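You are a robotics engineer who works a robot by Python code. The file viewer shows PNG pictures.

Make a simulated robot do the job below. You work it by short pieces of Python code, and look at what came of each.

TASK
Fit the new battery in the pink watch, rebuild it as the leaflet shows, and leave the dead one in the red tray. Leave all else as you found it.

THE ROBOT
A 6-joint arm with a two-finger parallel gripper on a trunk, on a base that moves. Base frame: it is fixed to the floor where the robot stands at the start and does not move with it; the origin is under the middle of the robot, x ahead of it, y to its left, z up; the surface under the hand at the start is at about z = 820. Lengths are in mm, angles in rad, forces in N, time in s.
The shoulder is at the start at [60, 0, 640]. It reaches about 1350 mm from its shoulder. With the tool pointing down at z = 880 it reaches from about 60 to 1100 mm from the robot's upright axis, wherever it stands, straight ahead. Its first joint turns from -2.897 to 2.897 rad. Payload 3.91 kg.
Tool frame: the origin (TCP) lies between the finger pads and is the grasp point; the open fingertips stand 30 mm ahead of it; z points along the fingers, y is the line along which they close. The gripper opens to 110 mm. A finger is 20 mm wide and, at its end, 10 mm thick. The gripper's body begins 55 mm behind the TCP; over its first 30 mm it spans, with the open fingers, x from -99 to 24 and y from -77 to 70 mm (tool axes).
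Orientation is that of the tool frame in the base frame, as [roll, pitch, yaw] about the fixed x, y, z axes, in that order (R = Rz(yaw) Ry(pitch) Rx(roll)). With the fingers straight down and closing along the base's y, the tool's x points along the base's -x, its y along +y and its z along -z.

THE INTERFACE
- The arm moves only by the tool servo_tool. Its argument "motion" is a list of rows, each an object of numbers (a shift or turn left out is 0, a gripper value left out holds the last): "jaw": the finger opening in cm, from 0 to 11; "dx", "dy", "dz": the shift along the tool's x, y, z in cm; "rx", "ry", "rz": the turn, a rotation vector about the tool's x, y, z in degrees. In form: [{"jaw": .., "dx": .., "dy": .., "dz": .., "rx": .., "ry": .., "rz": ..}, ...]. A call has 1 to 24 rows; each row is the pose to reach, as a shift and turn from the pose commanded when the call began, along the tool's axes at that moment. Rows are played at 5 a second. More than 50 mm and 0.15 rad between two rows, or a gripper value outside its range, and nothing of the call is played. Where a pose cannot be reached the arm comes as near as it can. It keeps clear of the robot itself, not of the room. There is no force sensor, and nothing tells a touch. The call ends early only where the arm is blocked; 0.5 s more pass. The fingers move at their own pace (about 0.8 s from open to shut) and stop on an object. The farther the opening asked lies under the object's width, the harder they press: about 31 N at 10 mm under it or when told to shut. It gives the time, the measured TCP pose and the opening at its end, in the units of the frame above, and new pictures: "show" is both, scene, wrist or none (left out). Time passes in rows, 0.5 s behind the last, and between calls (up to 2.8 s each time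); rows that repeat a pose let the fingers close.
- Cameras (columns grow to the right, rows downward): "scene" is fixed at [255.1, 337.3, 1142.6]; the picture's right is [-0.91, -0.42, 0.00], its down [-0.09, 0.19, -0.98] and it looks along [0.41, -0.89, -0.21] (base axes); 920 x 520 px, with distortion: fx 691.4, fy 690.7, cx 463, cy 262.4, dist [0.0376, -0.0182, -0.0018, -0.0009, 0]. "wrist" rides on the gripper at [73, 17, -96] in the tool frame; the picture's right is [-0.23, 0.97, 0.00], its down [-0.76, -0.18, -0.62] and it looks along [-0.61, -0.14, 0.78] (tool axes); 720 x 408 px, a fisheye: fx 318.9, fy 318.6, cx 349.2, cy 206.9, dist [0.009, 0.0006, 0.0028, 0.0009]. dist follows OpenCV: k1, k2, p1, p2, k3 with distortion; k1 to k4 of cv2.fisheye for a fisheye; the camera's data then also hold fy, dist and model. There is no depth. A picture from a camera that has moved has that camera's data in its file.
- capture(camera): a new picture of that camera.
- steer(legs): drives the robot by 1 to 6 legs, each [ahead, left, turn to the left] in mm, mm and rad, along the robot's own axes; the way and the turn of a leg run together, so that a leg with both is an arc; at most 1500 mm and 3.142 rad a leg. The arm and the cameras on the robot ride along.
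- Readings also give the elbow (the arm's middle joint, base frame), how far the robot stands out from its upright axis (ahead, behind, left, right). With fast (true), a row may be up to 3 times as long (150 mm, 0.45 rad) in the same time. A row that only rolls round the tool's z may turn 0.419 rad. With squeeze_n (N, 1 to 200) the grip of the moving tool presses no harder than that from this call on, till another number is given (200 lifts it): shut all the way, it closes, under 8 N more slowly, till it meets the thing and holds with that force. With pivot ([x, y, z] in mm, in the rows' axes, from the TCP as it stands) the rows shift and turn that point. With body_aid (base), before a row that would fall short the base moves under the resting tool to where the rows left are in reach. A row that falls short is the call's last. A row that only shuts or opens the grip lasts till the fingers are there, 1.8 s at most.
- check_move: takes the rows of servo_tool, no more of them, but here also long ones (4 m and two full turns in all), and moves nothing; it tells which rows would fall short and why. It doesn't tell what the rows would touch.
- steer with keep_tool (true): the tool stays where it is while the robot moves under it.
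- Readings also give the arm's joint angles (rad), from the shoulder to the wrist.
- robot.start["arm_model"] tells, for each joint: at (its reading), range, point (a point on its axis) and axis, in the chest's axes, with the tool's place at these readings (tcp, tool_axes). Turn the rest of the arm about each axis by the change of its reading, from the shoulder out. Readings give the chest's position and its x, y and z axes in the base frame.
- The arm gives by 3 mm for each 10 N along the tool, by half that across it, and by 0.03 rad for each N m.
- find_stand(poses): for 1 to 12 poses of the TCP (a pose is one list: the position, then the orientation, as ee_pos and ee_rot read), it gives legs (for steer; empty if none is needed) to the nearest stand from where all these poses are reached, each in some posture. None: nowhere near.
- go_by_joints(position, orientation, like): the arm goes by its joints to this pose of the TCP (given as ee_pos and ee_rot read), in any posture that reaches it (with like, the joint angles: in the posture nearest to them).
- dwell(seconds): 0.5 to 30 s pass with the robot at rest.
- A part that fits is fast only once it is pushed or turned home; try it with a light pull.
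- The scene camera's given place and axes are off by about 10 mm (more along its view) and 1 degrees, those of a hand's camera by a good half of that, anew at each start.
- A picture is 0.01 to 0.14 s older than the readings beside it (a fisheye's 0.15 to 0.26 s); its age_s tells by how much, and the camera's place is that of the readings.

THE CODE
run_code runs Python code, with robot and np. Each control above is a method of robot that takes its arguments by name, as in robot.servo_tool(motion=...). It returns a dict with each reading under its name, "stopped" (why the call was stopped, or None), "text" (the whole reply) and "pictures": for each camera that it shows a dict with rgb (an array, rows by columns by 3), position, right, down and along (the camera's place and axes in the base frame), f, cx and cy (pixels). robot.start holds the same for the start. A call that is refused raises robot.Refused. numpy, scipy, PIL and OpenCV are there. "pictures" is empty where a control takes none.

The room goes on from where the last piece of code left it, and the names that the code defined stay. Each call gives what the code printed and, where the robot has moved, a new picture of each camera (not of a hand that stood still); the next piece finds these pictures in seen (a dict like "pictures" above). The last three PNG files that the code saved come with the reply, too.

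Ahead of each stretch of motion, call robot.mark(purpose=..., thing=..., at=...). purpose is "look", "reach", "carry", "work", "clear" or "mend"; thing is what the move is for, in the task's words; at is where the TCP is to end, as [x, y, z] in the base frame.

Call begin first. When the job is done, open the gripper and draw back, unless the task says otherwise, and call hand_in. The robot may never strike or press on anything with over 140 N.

Request:
begin()

```text
The code runs in /workdir/runs/start0.
time: 0.0
ee_pos: [689.3, -141.3, 1036.8]
ee_rot: [3.141, -0.002, 3.141]
grip_width: 109.9
joint angles: [0.222, 0.077, 0.0, 1.546, 0.0, 1.517, -0.222]
elbow: [150.1, -18.2, 1226.8]
robot x, y, heading: [-0.4, -2.2, 0.002]
stands out: [793.0, 305.0, 305.0, 305.0]
chest position: [61.7, -0.5, 638.8]
chest axes: [[1.0, 0.0, -0.0034], [0.0, 1.0, 0.0005], [0.0034, -0.0005, 1.0]]
at 0 s; pictures: scene, wrist
```

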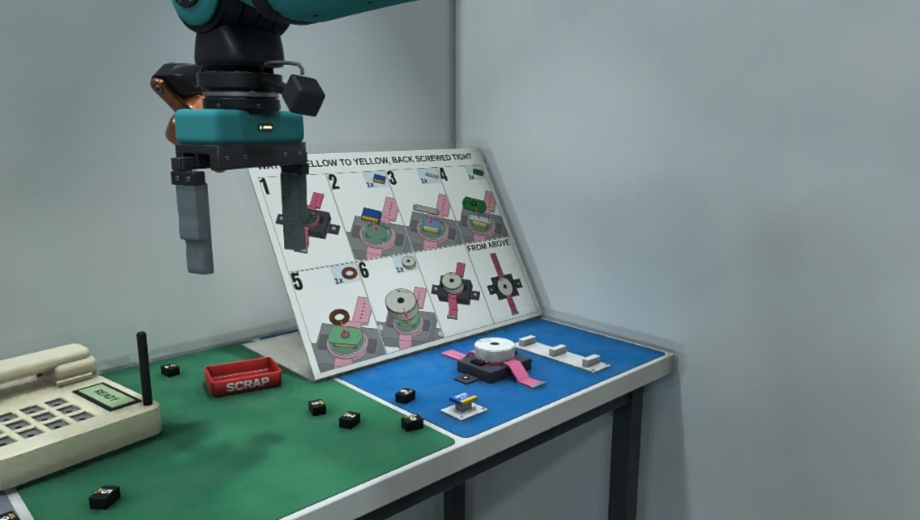

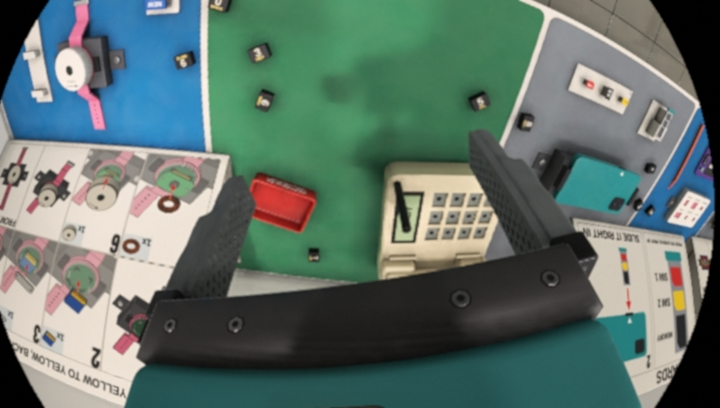

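```python
import numpy as np, cv2
from PIL import Image
print(robot.start.keys())
for k,v in robot.start.items():
    if k not in ('pictures','text'): print(k, v)
P=robot.start['pictures']
for c in P:
    print(c,{k:v for k,v in P[c].items() if k!='rgb'})
s=P['scene']['rgb']; w=P['wrist']['rgb']
def crop(im,x0,y0,x1,y1,sc,name):
    Image.fromarray(im[y0:y1,x0:x1]).resize((int((x1-x0)*sc),int((y1-y0)*sc)),Image.LANCZOS).save(name)
crop(s,240,140,560,390,4,'a.png')
crop(s,420,310,640,440,6,'b.png')
crop(w,0,0,260,408,3,'c.png')
```

```text
dict_keys(['stopped', 'text', 'time', 'ee_pos', 'ee_rot', 'grip_width', 'joint angles', 'elbow', 'robot x, y, heading', 'stands out', 'chest position', 'chest axes', 'pictures', 'arm_model'])
stopped None
time 0.0
ee_pos [689.3, -141.3, 1036.8]
ee_rot [3.141, -0.002, 3.141]
grip_width 109.9
joint angles [0.222, 0.077, 0.0, 1.546, 0.0, 1.517, -0.222]
elbow [150.1, -18.2, 1226.8]
robot x, y, heading [-0.4, -2.2, 0.002]
stands out [793.0, 305.0, 305.0, 305.0]
chest position [61.7, -0.5, 638.8]
chest axes [[1.0, 0.0, -0.0034], [0.0, 1.0, 0.0005], [0.0034, -0.0005, 1.0]]
arm_model {'at': [0.22201, 0.07679, 0.0, 1.54636, 0.00035, 1.51617, -0.22201], 'range': [[-2.86234, 2.86234], [-1.46608, 2.05949], [0.0, 0.0], [0.03491, 2.56563], [-2.86234, 2.86234], [-2.00713, 2.00713], [-3.00197, 3.00197]], 'point': [[-1.6, 0.3, -149.3], [-2.1, 0.3, 0.7], [10.6, -2.6, 178.1], [85.2, -19.5, 588.5], [258.0, -58.5, 626.2], [620.5, -140.3, 608.0], [620.9, -140.3, 538.0]], 'axis': [[0.0034, -0.0005, -1.0], [0.2201, 0.9755, 0.0002], [0.0, 0.0, 0.0], [0.2201, 0.9755, 0.0002], [0.9743, -0.2198, -0.0489], [0.2201, 0.9755, 0.0006], [0.0058, -0.0007, -1.0]], 'slides': [False, False, False, False, False, False, False], 'tcp': [621.7, -140.4, 403.0], 'tool_axes': [[-1.0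, 0.0, -0.0058], [0.0, 1.0, -0.0007], [0.0058, -0.0007, -1.0]]}
scene {'position': array([ 255.1,  337.3, 1142.6]), 'right': array([-0.9096, -0.4156,  0.    ]), 'down': array([-0.0886,  0.194 , -0.977 ]), 'along': array([ 0.406 , -0.8886, -0.2133]), 'f': 691.4, 'cx': 463.0, 'cy': 262.4, 'fy': 690.7, 'dist': array([ 0.0376, -0.0182, -0.0018, -0.0009,  0.    ]), 'model': 'radial', 'age_s': 0.039}
wrist {'position': array([ 613.6, -123.3, 1133.8]), 'right': array([ 2.281e-01,  9.736e-01, -7.000e-04]), 'down': array([ 0.7618, -0.1781,  0.6228]), 'along': array([ 0.6063, -0.1427, -0.7824]), 'f': 318.9, 'cx': 349.2, 'cy': 206.9, 'fy': 318.6, 'dist': array([0.009 , 0.0006, 0.0028, 0.0009]), 'model': 'fisheye', 'age_s': 0.187}
at 0 s; pictures: a.png, b.png, c.png
```

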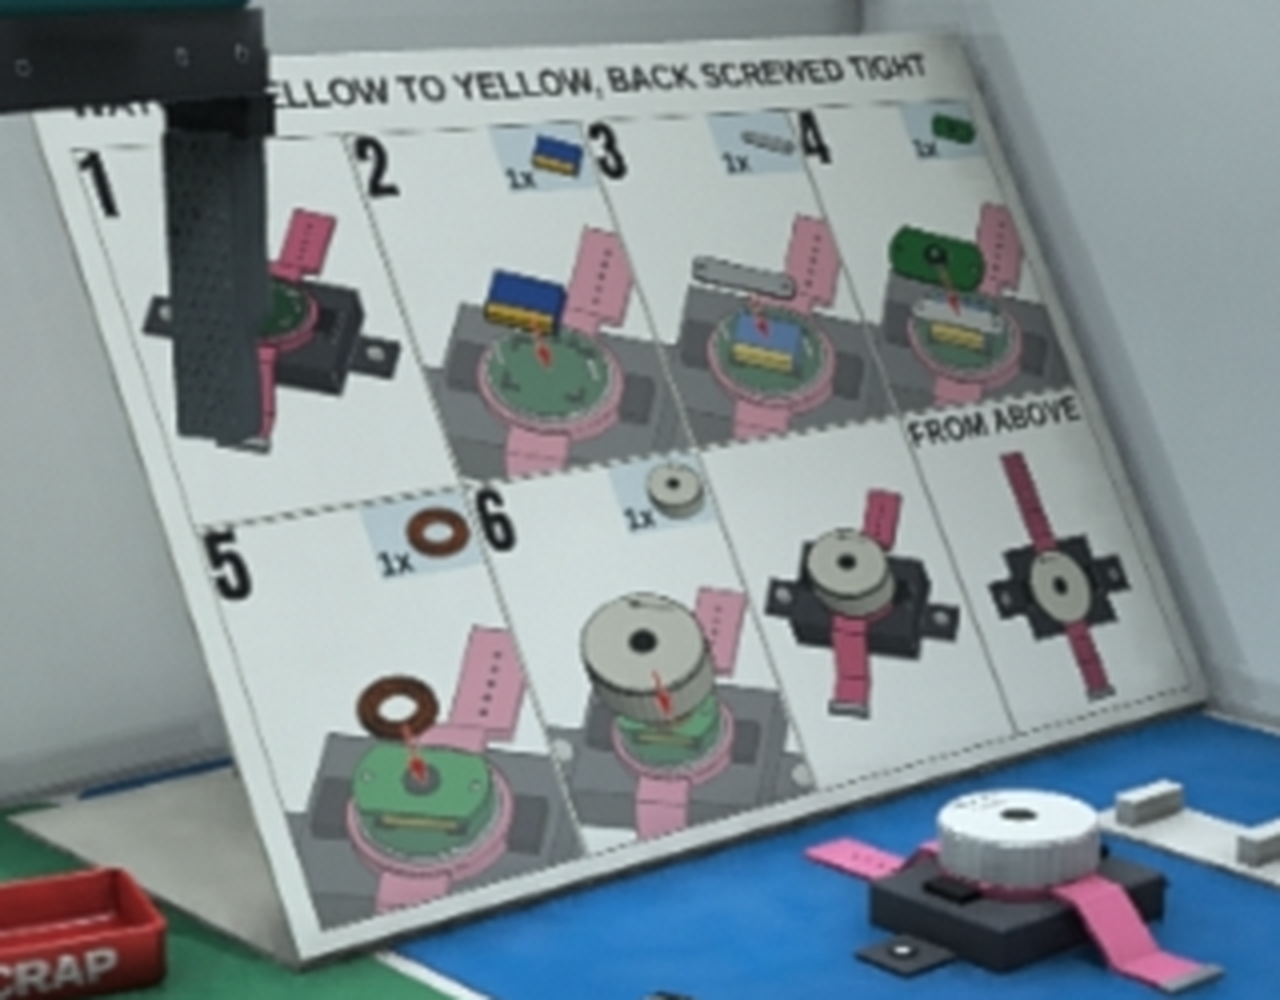

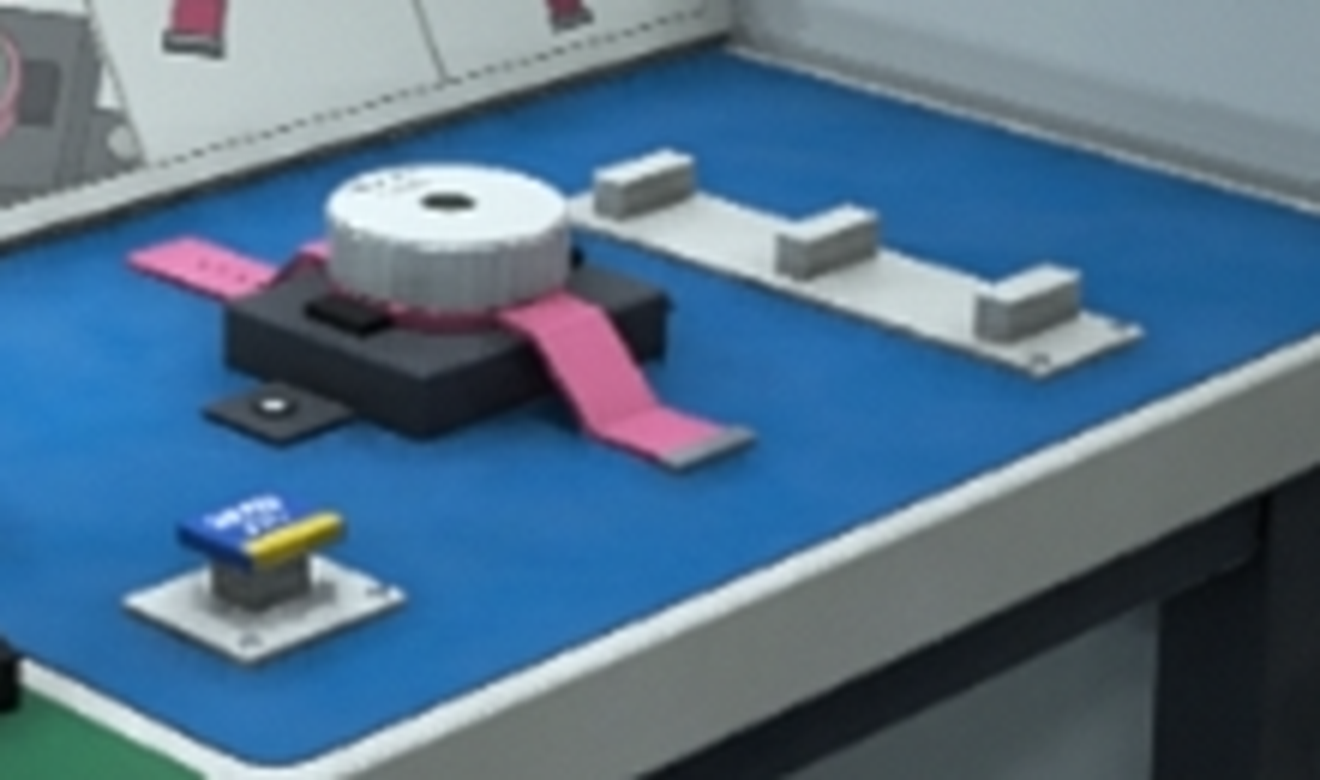

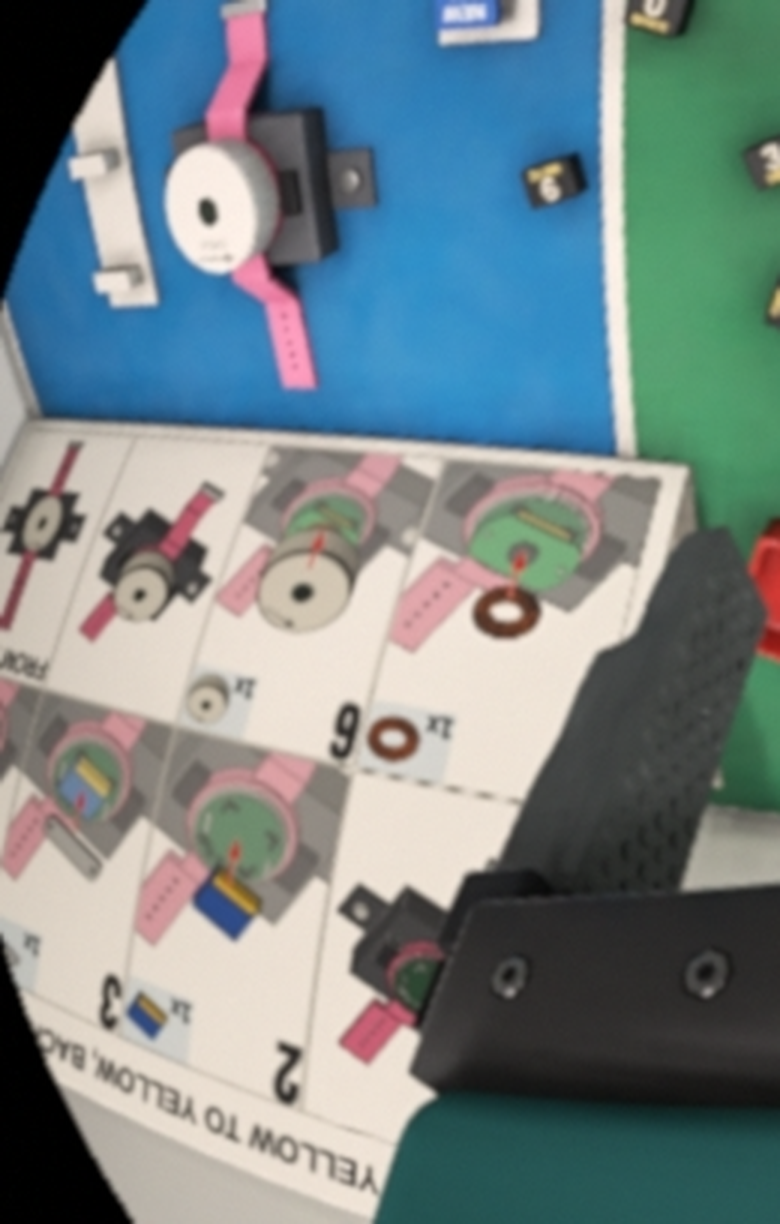

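```python
from scipy.spatial.transform import Rotation as Rot
def Rcam(p): return np.stack([p['right'],p['down'],p['along']],1)
def Kof(p): return np.array([[p['f'],0,p['cx']],[0,p.get('fy',p['f']),p['cy']],[0,0,1.]])
def ray(p,u,v):
    pt=np.array([[[u,v]]],float)
    if p['model']=='fisheye':
        x=(u-p['cx'])/p['f']; y=(v-p['cy'])/p['fy']; td=np.hypot(x,y); t=td; k=p['dist']
        for i in range(20): t=td/(1+k[0]*t**2+k[1]*t**4+k[2]*t**6+k[3]*t**8)
        d=np.array([x/max(td,1e-9)*np.sin(t),y/max(td,1e-9)*np.sin(t),np.cos(t)])
    else:
        n=cv2.undistortPoints(pt,Kof(p),np.array(p['dist']))[0,0]; d=np.array([n[0],n[1],1.])
    d=Rcam(p)@d
    return d/np.linalg.norm(d)
def proj(p,X):
    X=np.asarray(X,float); c=(X-p['position'])@Rcam(p)
    k=p['dist']
    if p['model']=='fisheye':
        r=np.hypot(c[...,0],c[...,1]); t=np.arctan2(r,c[...,2]); td=t*(1+k[0]*t**2+k[1]*t**4+k[2]*t**6+k[3]*t**8)
        r=np.maximum(r,1e-9)
        return np.stack([p['cx']+p['f']*td*c[...,0]/r,p['cy']+p['fy']*td*c[...,1]/r],-1)
    x=c[...,0]/c[...,2]; y=c[...,1]/c[...,2]; r2=x*x+y*y; f=1+k[0]*r2+k[1]*r2**2+k[4]*r2**3
    xd=x*f+2*k[2]*x*y+k[3]*(r2+2*x*x); yd=y*f+k[2]*(r2+2*y*y)+2*k[3]*x*y
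    return np.stack([p['cx']+p['f']*xd,p['cy']+p['fy']*yd],-1)
def onz(p,u,v,z):
    d=ray(p,u,v); return p['position']+d*(z-p['position'][2])/d[2]
def tri(obs):
    A=np.zeros((3,3)); b=np.zeros(3)
    for p,u,v in obs:
        d=ray(p,u,v); M=np.eye(3)-np.outer(d,d); A+=M; b+=M@p['position']
    X=np.linalg.solve(A,b)
    return X.round(1),[ (proj(p,X)-[u,v]).round(1) for p,u,v in obs]
S0=P['scene']; W0=P['wrist']
print('cap top',tri([(S0,420+448/6-.5,310+202/6-.5),(W0,208/3-.5,211/3-.5)]))
print('screw',tri([(S0,420+273/6-.5,310+405/6-.5),(W0,350/3-.5,179/3-.5)]))
print('block6',tri([(S0,405,392),(W0,553/3,182/3)]))
for n,(u,v) in dict(tray=(243,390),batplate=(464,410),rack1=(527.5,343),rack2=(558,352),rack3=(591,362),lf0=(315,380),lf1=(541,316),corner=(675,352),edge=(462,438)).items():
    print(n,onz(S0,u,v,820).round(1))
for n,(u,v) in dict(tray=(283,205),lf0=(231,155),lf1=(10,139),screw=(116,59)).items():
    print(n,onz(W0,u,v,820).round(1))
def rect(p,x0,x1,y0,y1,z,sc,name=None,grid=None):
    # top view: picture up=+x, left=+y
    xs=np.arange(x1,x0,-1/sc); ys=np.arange(y1,y0,-1/sc)
    X,Y=np.meshgrid(xs,ys,indexing='ij')
    uv=proj(p,np.stack([X,Y,np.full_like(X,z)],-1)).astype(np.float32)
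    im=cv2.remap(p['rgb'],uv[...,0],uv[...,1],cv2.INTER_CUBIC)
    if grid:
        im=im.copy()
        for gx in np.arange(np.ceil(x0/grid)*grid,x1,grid):
            r=int(round((x1-gx)*sc)); cv2.line(im,(0,r),(12,r),(255,255,0),1); cv2.putText(im,'%g'%gx,(14,r+4),0,0.4,(255,255,0),1)
        for gy in np.arange(np.ceil(y0/grid)*grid,y1,grid):
            c=int(round((y1-gy)*sc)); cv2.line(im,(c,0),(c,12),(255,255,0),1); cv2.putText(im,'%g'%gy,(c-16,24),0,0.4,(255,255,0),1)
    if name: Image.fromarray(im).save(name)
    return im
rect(S0,400,1000,-800,-100,820,1.5,'a.png',50); rect(W0,400,1000,-800,-100,820,1.5,'b.png',50);
```

```text
cap top (array([ 568.7, -437.3,  852.7]), [array([-2.3,  2. ]), array([-3. , -0.4])])
screw (array([ 587.4, -389. ,  822.2]), [array([-2.3,  1.5]), array([-2.6, -0.7])])
block6 (array([ 623.7, -301. ,  830.3]), [array([-3.9,  1.5]), array([-3.9, -1.8])])
tray [ 811.1 -254.5  820. ]
batplate [ 550.  -310.8  820. ]
rack1 [ 561.4 -554.4  820. ]
rack2 [ 510.9 -536.   820. ]
rack3 [ 460.1 -516.8  820. ]
lf0 [ 752.7 -314.9  820. ]
lf1 [ 585.9 -689.7  820. ]
corner [ 365.5 -603.   820. ]
edge [ 524.1 -249.1  820. ]
tray [ 834.6 -261.7  820. ]
lf0 [ 749.7 -297.4  820. ]
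lf1 [ 591.4 -689.8  820. ]
screw [ 589.4 -387.8  820. ]
at 0 s; pictures: a.png, b.png
```

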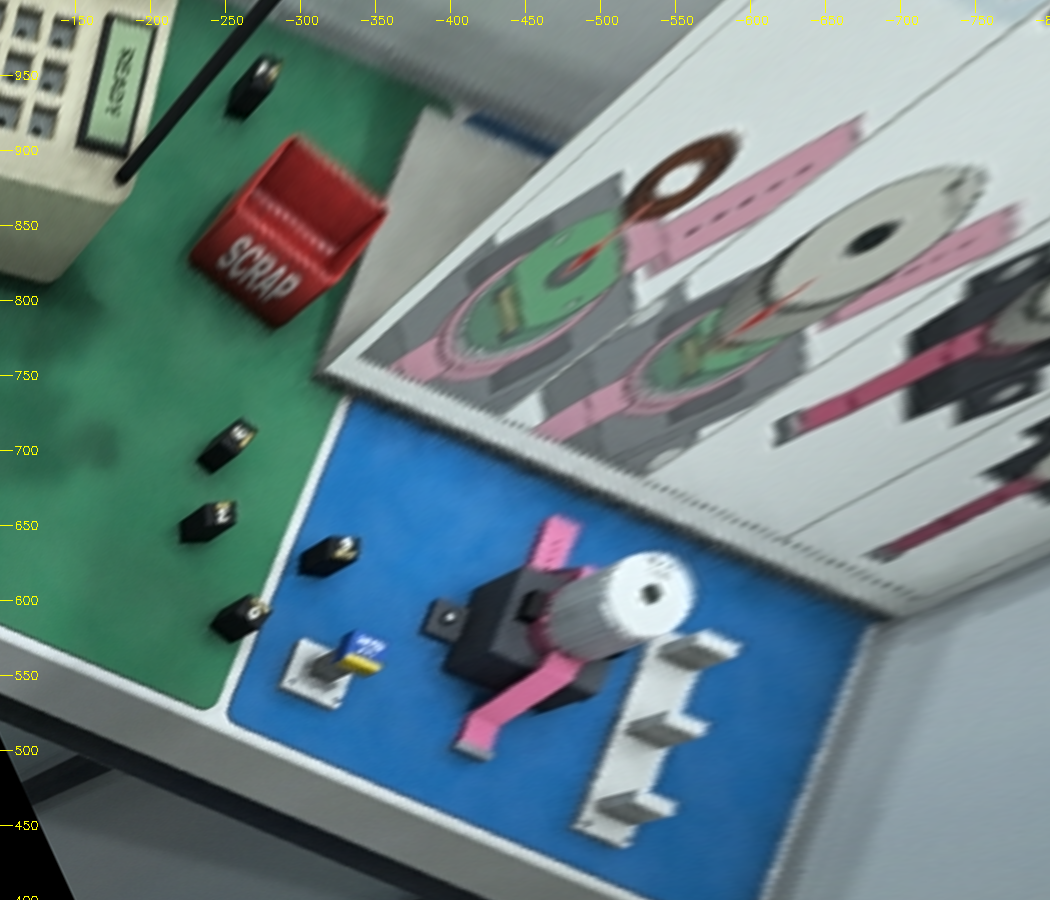

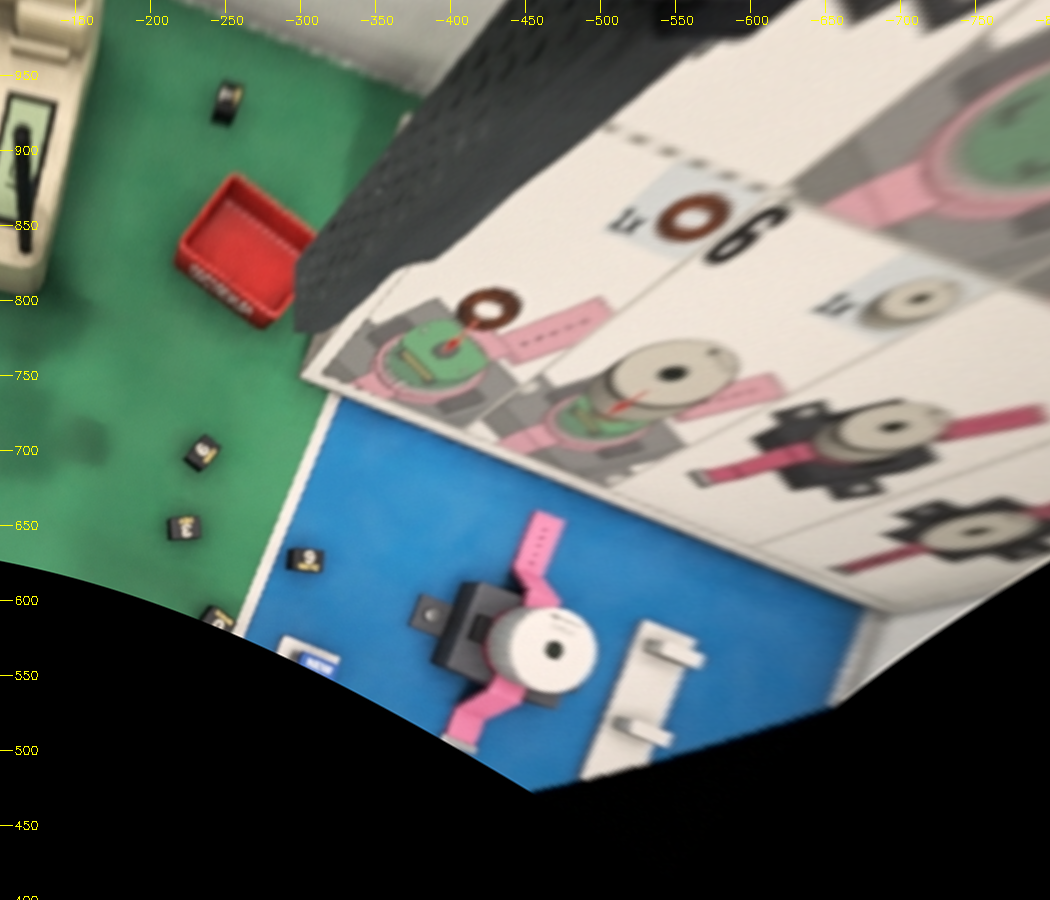

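```python
pts=[]
for (a,b),(c,d) in [((438,531),(393,738)),((398,706),(507,611)),((556,156),(146,1013)),((643,641),(303,592)),((674,484),(207,696)),((848,562),(139,594)),((1060,586),(43,524)),((525,298),(228,908))]:
    X,e=tri([(S0,240+a/4-.5,140+b/4-.5),(W0,c/3-.5,d/3-.5)]); print(X,e); pts.append(X)
pts=np.array(pts); c=pts.mean(0); n=np.linalg.svd(pts-c)[2][2]; n*=np.sign(n[2]); print(c,n, np.degrees(np.arctan2(-n[1],-n[0])), np.degrees(np.arccos(n[2])))
LF_c,LF_n=c,n
eu=np.cross([0,0,1],n); eu/=np.linalg.norm(eu); ev=np.cross(n,eu); print(eu,ev)
def rectplane(p,c,eu,ev,u0,u1,v0,v1,sc,name=None):
    U,V=np.meshgrid(np.arange(u0,u1,1/sc),np.arange(v1,v0,-1/sc))
    uv=proj(p,c+U[...,None]*eu+V[...,None]*ev).astype(np.float32)
    im=cv2.remap(p['rgb'],uv[...,0],uv[...,1],cv2.INTER_CUBIC)
    if name: Image.fromarray(im).save(name)
    return im
rectplane(S0,c,eu,ev,-200,300,-150,200,3,'a.png'); rectplane(W0,c,eu,ev,-200,300,-150,200,3,'b.png')
for uv in [(247,160),(481,147),(315,380),(541,316)]:
    d=ray(S0,*uv); t=((c-S0['position'])@n)/(d@n); print(S0['position']+t*d)
crop(s,140,20,340,290,4,'c.png')
```

```text
[ 763.6 -405.   934.6] [array([-3.2,  0.9]), array([-3.5, -1.2])]
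[ 751.  -361.1  888.6] [array([-3.1,  0.6]), array([-3.1, -1.5])]
[ 799.1 -545.2 1042. ] [array([-1.9,  2.3]), array([-2.9,  1. ])]
[ 719.2 -461.3  887.1] [array([-2.8,  1.5]), array([-3.1, -0.6])]
[ 727.8 -500.8  933.4] [array([-2.6,  1.8]), array([-3.3, -0.2])]
[ 689.4 -565.3  894.5] [array([-1.8,  1.7]), array([-2.4,  0.1])]
[ 639.9 -658.6  868.9] [array([-1.3,  1.6]), array([-1.8,  0.3])]
[ 783.1 -492.2  997.3] [array([-3.2,  2.1]), array([-4.2, -0.1])]
[ 734.1375 -498.6875  930.8   ] [-0.7939043   0.2532371   0.55279918] -17.691479172535203 56.44073912110112
[-0.30389138 -0.95270669  0.        ] [ 0.52665547 -0.16799091  0.83331451]
[ 880.93860647 -365.63348665 1080.67688435]
[ 741.37441586 -803.67935264 1080.9099742 ]
[ 732.84837927 -288.89247323  832.84160134]
[ 589.73178009 -701.44920819  816.29632683]
at 0 s; pictures: a.png, b.png, c.png
```

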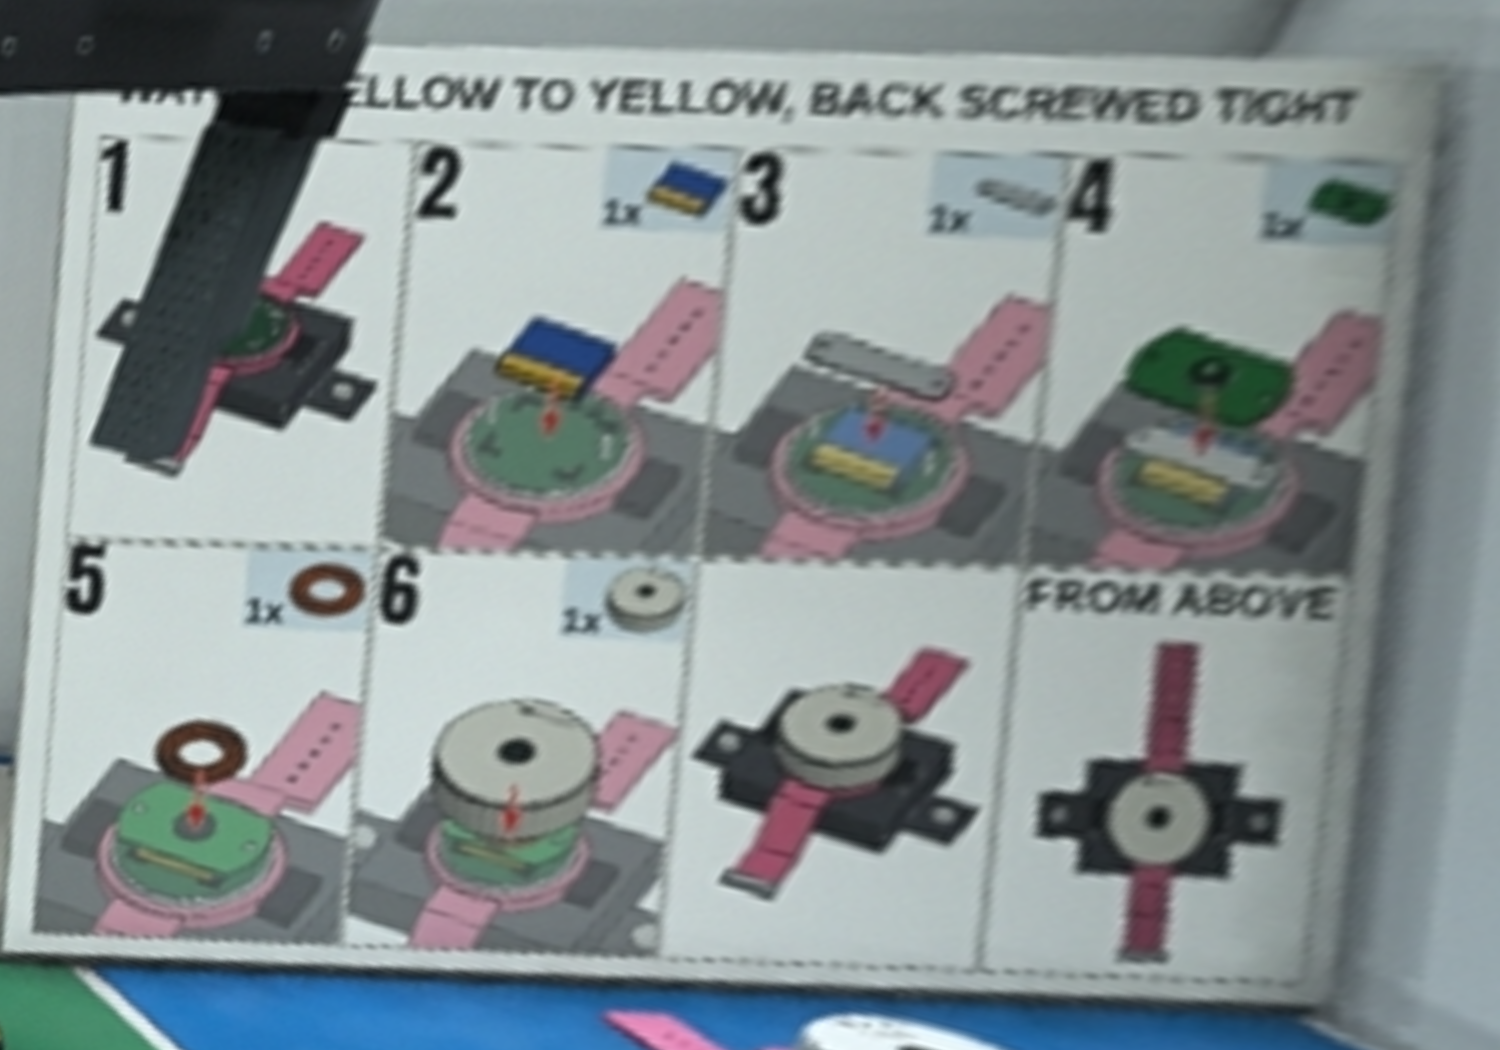

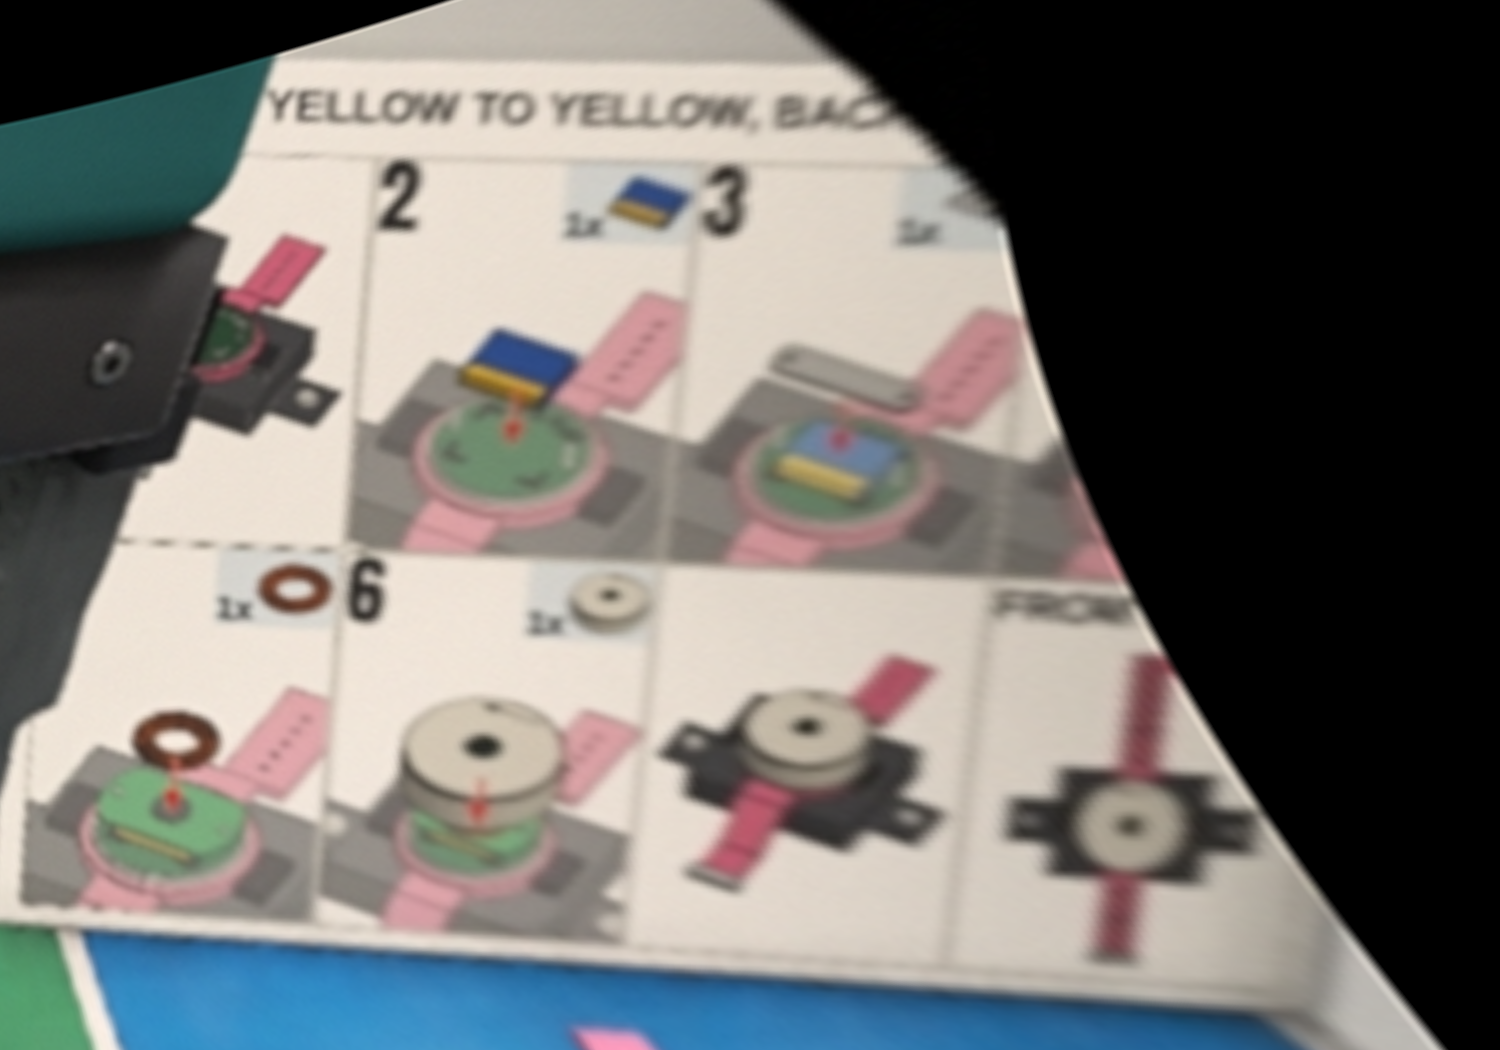

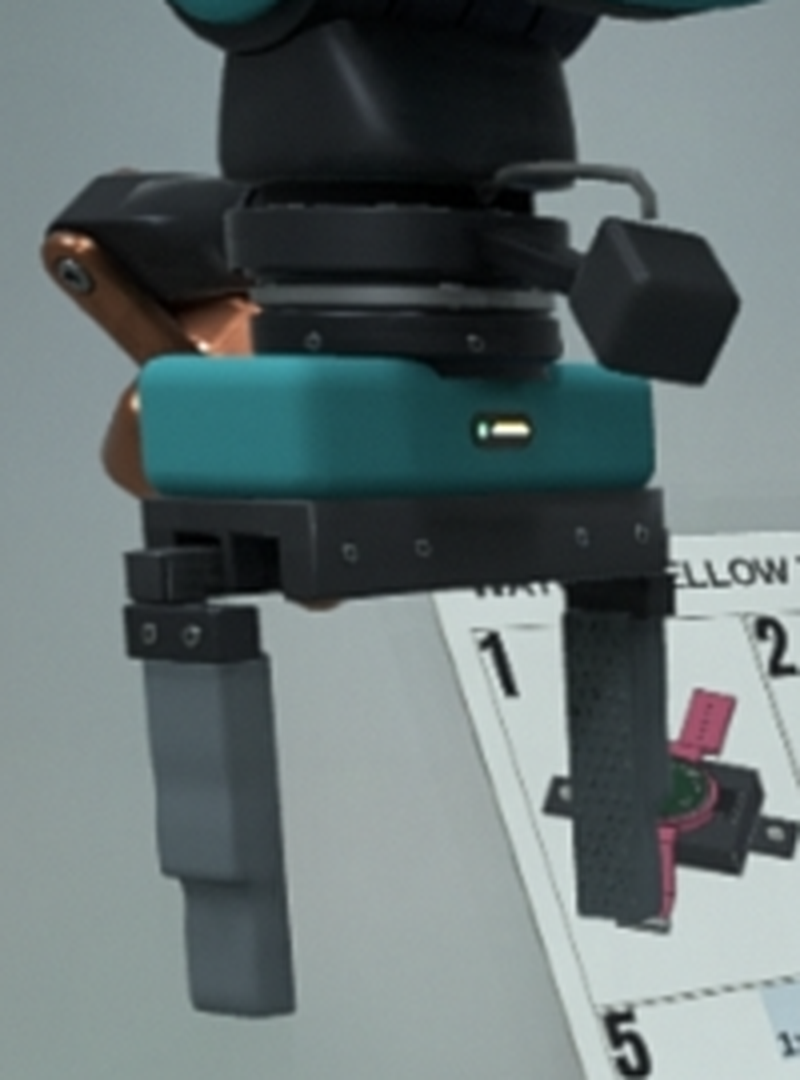

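```python
from scipy.spatial.transform import Slerp
import pickle
R0=np.diag([-1.,1,-1])
def Rz(d): return Rot.from_euler('z',d,degrees=True).as_matrix()
def RT(psi): return Rz(psi)@R0
CMD=dict(p=np.array([689.3,-141.3,1036.8]),R=R0.copy(),psi=0.,jaw=110.)
LOG=[dict(r=robot.start,p=CMD['p'].copy(),R=CMD['R'].copy(),tag='start')]
def meas(r): return np.array(r['ee_pos']),Rot.from_euler('xyz',r['ee_rot']).as_matrix()
def send(poses,show='both',tag='',**kw):
    # poses: list of (p,R,jaw or None)
    rows=[]
    for p,R,j in poses:
        d=CMD['R'].T@(np.asarray(p)-CMD['p'])/10; rv=Rot.from_matrix(CMD['R'].T@R).as_rotvec(degrees=True)
        row=dict(dx=d[0],dy=d[1],dz=d[2],rx=rv[0],ry=rv[1],rz=rv[2])
        if j is not None: row['jaw']=j/10
        rows.append({k:float(v) for k,v in row.items()})
    if show: kw['show']=show
    r=robot.servo_tool(motion=rows,**kw)
    CMD['p']=np.array(poses[-1][0],float); CMD['R']=poses[-1][1].copy()
    for p,R,j in poses:
        if j is not None: CMD['jaw']=j
    LOG.append(dict(r=r,p=CMD['p'].copy(),R=CMD['R'].copy(),tag=tag))
    pm,Rm=meas(r)
    print(len(LOG)-1,tag,'t',r['time'],'pos',pm,'err',(pm-CMD['p']).round(2),'rot err',Rot.from_matrix(Rm@CMD['R'].T).as_rotvec(degrees=True).round(2),'grip',r['grip_width'],'j7',r['joint angles'][-1],'stop',r['stopped'])
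    if r['stopped']: print(r['text'])
    return r
def line(p,psi=None,jaw=None,n=None,v=35.,w=7.5,ease=True,p0=None,psi0=None,jaw0=None):
    p0=CMD['p'] if p0 is None else np.asarray(p0,float); psi0=CMD['psi'] if psi0 is None else psi0
    p=np.asarray(p,float); psi=psi0 if psi is None else psi
    if n is None: n=int(max(1,np.ceil(max(np.linalg.norm(p-p0)/v,abs(psi-psi0)/w))))
    out=[]
    for i in range(1,n+1):
        s=i/n
        if ease and n>3: s=0.75*s+0.25*(3*s*s-2*s**3)
        out.append((p0+(p-p0)*s,RT(psi0+(psi-psi0)*s),jaw))
    return out
def go(p,psi=None,jaw=None,n=None,v=35.,w=7.5,show='both',tag='',ease=True,**kw):
    r=send(line(p,psi,jaw,n,v,w,ease),show,tag,**kw)
    if psi is not None: CMD['psi']=psi
    return r
robot.mark(purpose='reach',thing="the watch's back",at=[569,-437,872])
r=go([612,-335,995],-50,jaw=80,tag='in1')
print(r['text'])
for k in range(len(LOG)):
    rr=LOG[k]['r']; pm,Rm=meas(rr); wp=rr['pictures']['wrist']
    print(Rm.T@(wp['position']-pm), (Rm.T@Rcam(wp)).T.round(4))
```

```text
1 in1 t 2.0 pos [ 609.9 -336.4  994.9] err [-2.1 -1.4 -0.1] rot err [ 0.01 -0.11 -0.05] grip 79.9 j7 0.325 stop None
time: 2.0
ee_pos: [609.9, -336.4, 994.9]
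ee_rot: [3.14, 0.001, 2.268]
grip_width: 79.9
joint angles: [0.55, 0.077, 0.0, 1.623, 0.0, 1.436, 0.325]
elbow: [133.6, -47.5, 1225.3]
joints allow a turn about the tool's z of: [2.618, -3.316]
robot x, y, heading: [-0.4, -2.2, 0.002]
stands out: [676.0, 305.0, 305.0, 448.0]
chest position: [61.5, -1.0, 638.8]
chest axes: [[1.0, 0.0001, -0.003], [-0.0001, 1.0, 0.0013], [0.003, -0.0013, 1.0]]
[ 75.90450292  18.01252735 -96.83772661] [[-2.275e-01  9.737e-01  8.000e-04]
 [-7.607e-01 -1.773e-01 -6.244e-01]
 [-6.079e-01 -1.428e-01  7.811e-01]]
[ 73.86775031  16.96786133 -96.34701421] [[-0.2283  0.9736  0.003 ]
 [-0.7613 -0.1767 -0.6238]
 [-0.6068 -0.1449  0.7815]]
at 2 s; pictures: scene, wrist
```

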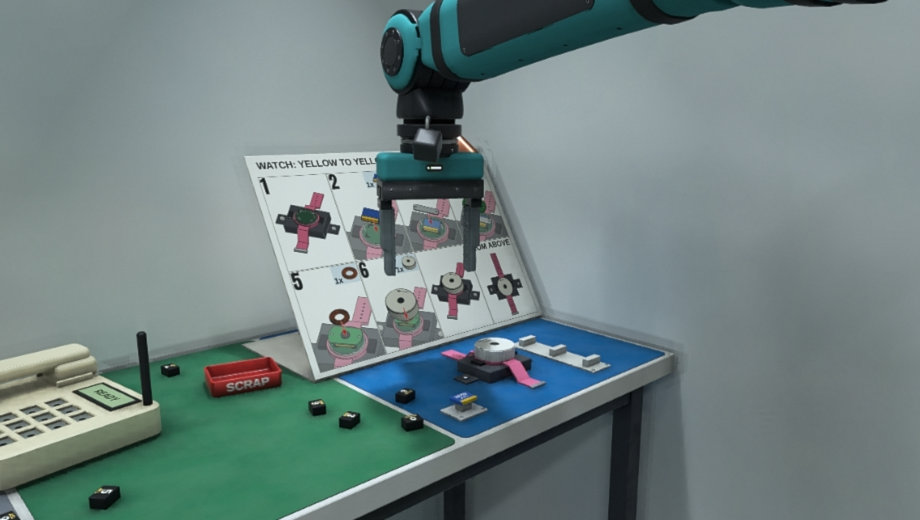

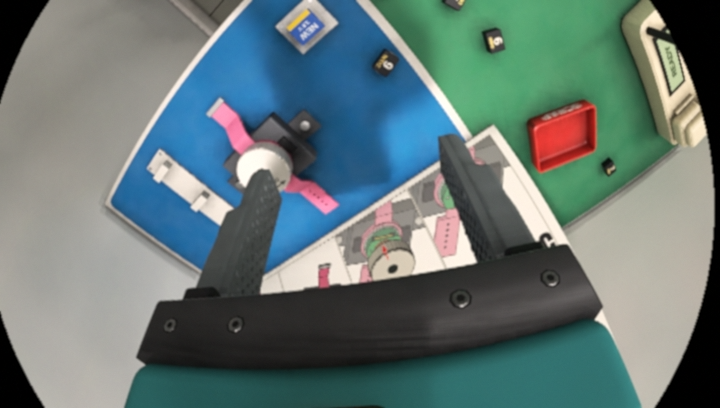

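```python
r=go([578,-415,950],-105,tag='in2')
def camrel(k):
    L=LOG[k]; rr=L['r']; pm,Rm=meas(rr); wp=rr['pictures']['wrist']
    print(k,'rel meas',(Rm.T@(wp['position']-pm)).round(2),'rel cmd',(L['R'].T@(wp['position']-L['p'])).round(2),'rot rel cmd',Rot.from_matrix(L['R'].T@Rcam(wp)).as_euler('xyz',degrees=True).round(2),'rot rel meas',Rot.from_matrix(Rm.T@Rcam(wp)).as_euler('xyz',degrees=True).round(2))
for k in range(len(LOG)): camrel(k)
def W(k=-1): return LOG[k]['r']['pictures']['wrist']
def S(k=-1): return LOG[k]['r']['pictures']['scene']
crop(W()['rgb'],150,0,510,260,4,'a.png')
crop(S(1)['rgb'],240,140,380,280,7,'b.png')
```

```text
2 in2 t 5.0 pos [ 575.6 -413.7  951.7] err [-2.4  1.3  1.7] rot err [-0.07  0.17 -0.11] grip 79.9 j7 1.159 stop None
0 rel meas [ 75.9   18.01 -96.84] rel cmd [ 75.7  18.  -97. ] rot rel cmd [-3.8520e+01 -4.0000e-02  1.0319e+02] rot rel meas [-3.8640e+01 -5.0000e-02  1.0315e+02]
1 rel meas [ 73.87  16.97 -96.35] rel cmd [ 74.23  14.37 -96.2 ] rot rel cmd [-3.8630e+01 -7.0000e-02  1.0326e+02] rot rel meas [-38.6   -0.17 103.2 ]
2 rel meas [ 70.77  18.18 -97.29] rel cmd [ 71.56  15.92 -98.8 ] rot rel cmd [-38.8   -0.21 103.19] rot rel meas [-3.8650e+01 -9.0000e-02  1.0308e+02]
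at 5 s; pictures: scene, wrist, a.png, b.png
```

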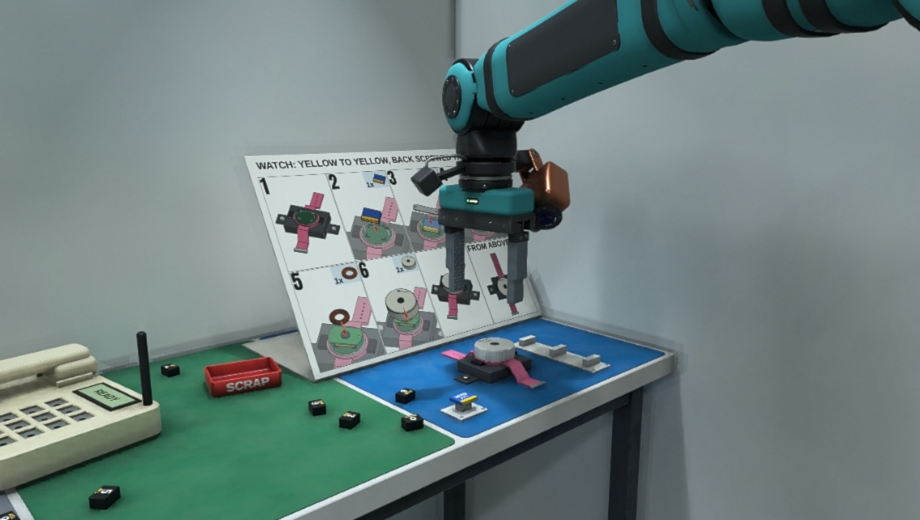

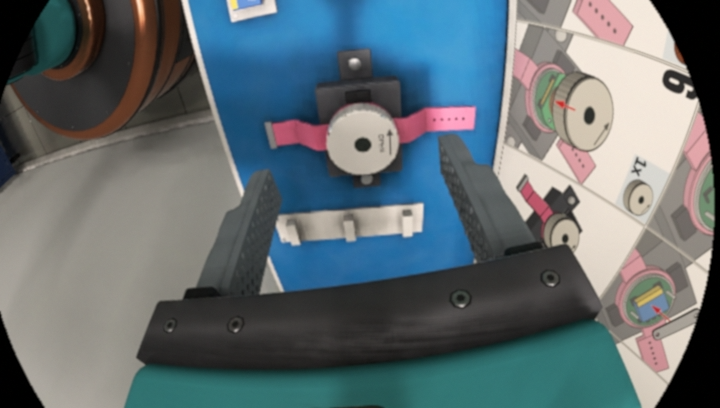

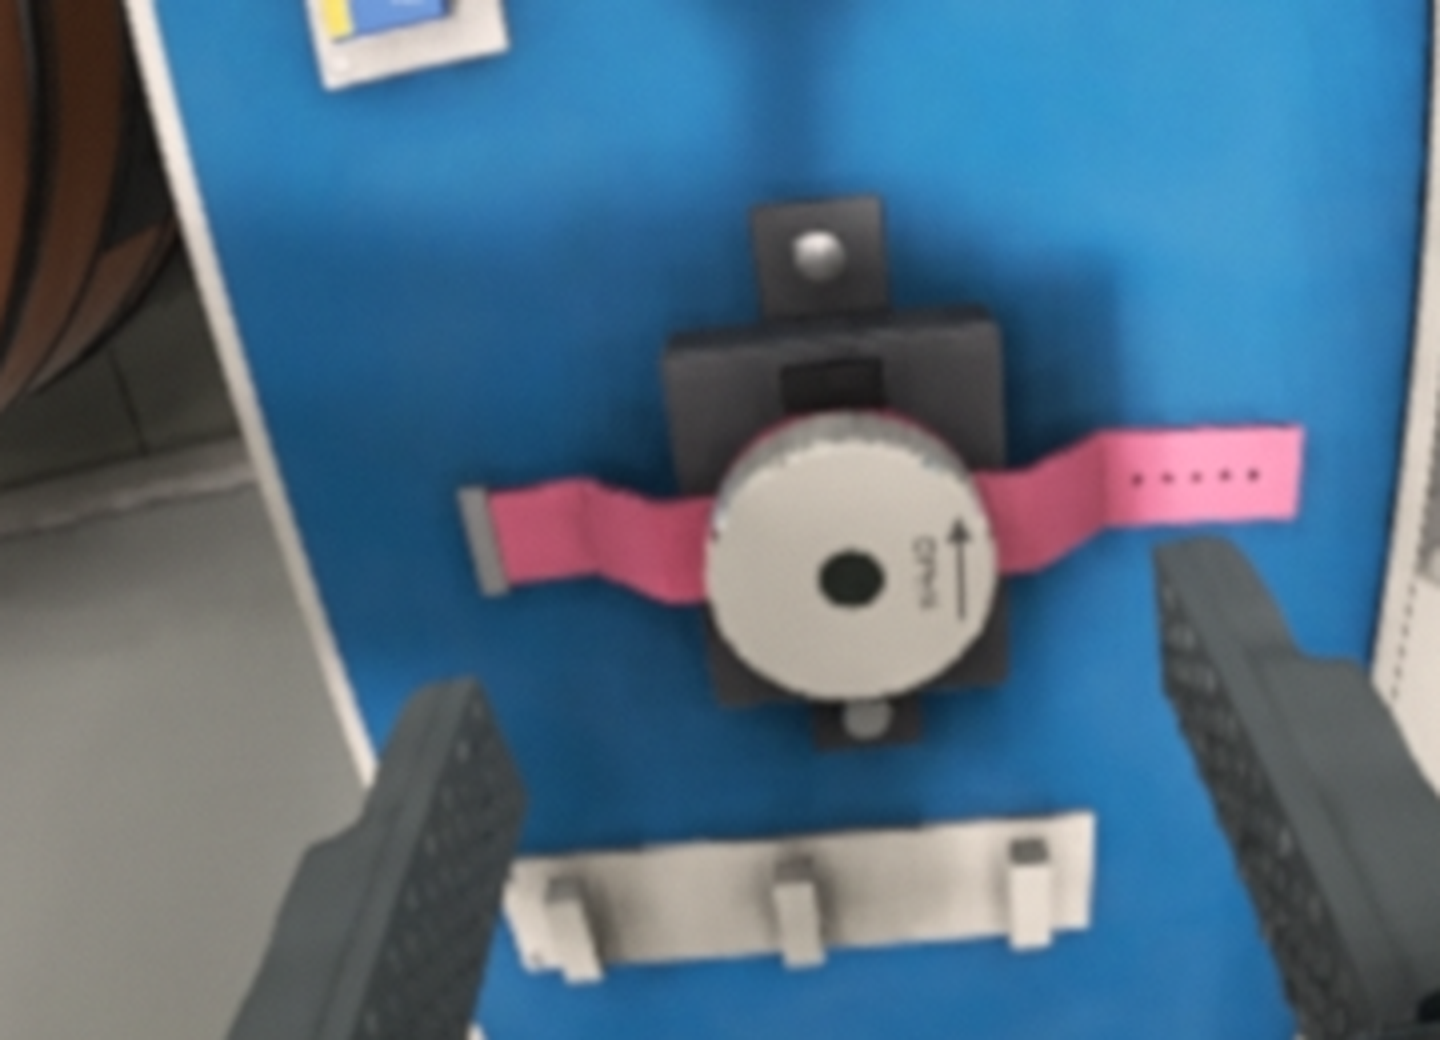

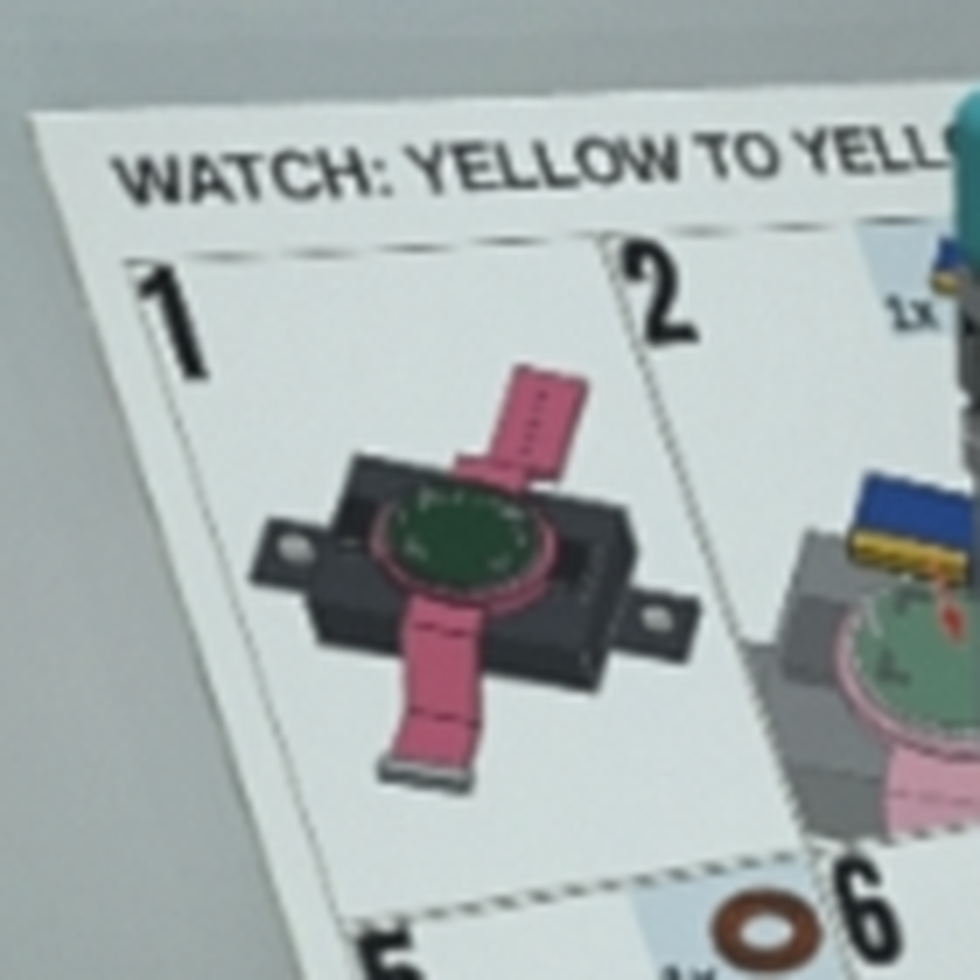

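```python
Rtc0=Rot.from_euler('xyz',[-38.63,-0.1,103.15],degrees=True).as_matrix(); ptc0=np.array([73.,17,-96.3])
def mkcam(pos,R,rgb=None):
    c={k:W0[k] for k in ('f','fy','cx','cy','dist','model')}
    c.update(position=np.asarray(pos,float),right=R[:,0],down=R[:,1],along=R[:,2],rgb=rgb); return c
def zoom(im,x0,y0,x1,y1,sc,name=None,polys=(),pts=(),gamma=1.0,tick=10):
    a=im[y0:y1,x0:x1]
    if gamma!=1: a=(255*(a/255.)**gamma).astype(np.uint8)
    o=cv2.resize(a,None,fx=sc,fy=sc,interpolation=cv2.INTER_CUBIC)
    f=lambda uv:(np.asarray(uv)-[x0,y0]+.5)*sc-.5
    for pl in polys:
        col=(255,0,0)
        if isinstance(pl,tuple): pl,col=pl
        cv2.polylines(o,[np.round(f(pl)*16).astype(np.int32)],False,col,1,cv2.LINE_AA,4)
    for q in pts:
        cv2.drawMarker(o,tuple(np.round(f(q)).astype(int).tolist()),(0,255,0),cv2.MARKER_CROSS,7,1)
    if tick:
        for x in range(-(-x0//tick)*tick,x1,tick):
            c=int(f([x,0])[0]); cv2.line(o,(c,0),(c,7),(255,255,0),1); cv2.putText(o,str(x),(c-12,19),0,0.38,(255,255,0),1)
        for y in range(-(-y0//tick)*tick,y1,tick):
            c=int(f([0,y])[1]); cv2.line(o,(0,c),(7,c),(255,255,0),1); cv2.putText(o,str(y),(9,c+4),0,0.38,(255,255,0),1)
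    if name: Image.fromarray(o).save(name)
    return o
def seg(a,b,n=8): return np.linspace(np.array(a,float),np.array(b,float),n)
def fingerpolys(g):
    out=[]
    for s in(-1,1):
        yi=s*g/2; yo=s*(g/2+10)
        out+= [seg([10,yi,-40],[10,yi,30]),seg([-10,yi,-40],[-10,yi,30]),seg([10,yi,30],[-10,yi,30]),seg([10,yi,30],[10,yo,30]),seg([10,yo,30],[10,yo,5])]
    return out
CT=mkcam(ptc0,Rtc0)
pl=[proj(CT,q) for q in fingerpolys(80)]
zoom(W(2)['rgb'],180,150,310,310,7,'a.png',pl,gamma=.6); zoom(W(2)['rgb'],420,120,560,280,7,'b.png',pl,gamma=.6)
pl=[proj(CT,q) for q in fingerpolys(110)]
zoom(W(0)['rgb'],140,110,610,320,3,'c.png',pl,gamma=.6,tick=20);
```

```text
at 5 s; pictures: a.png, b.png, c.png
```

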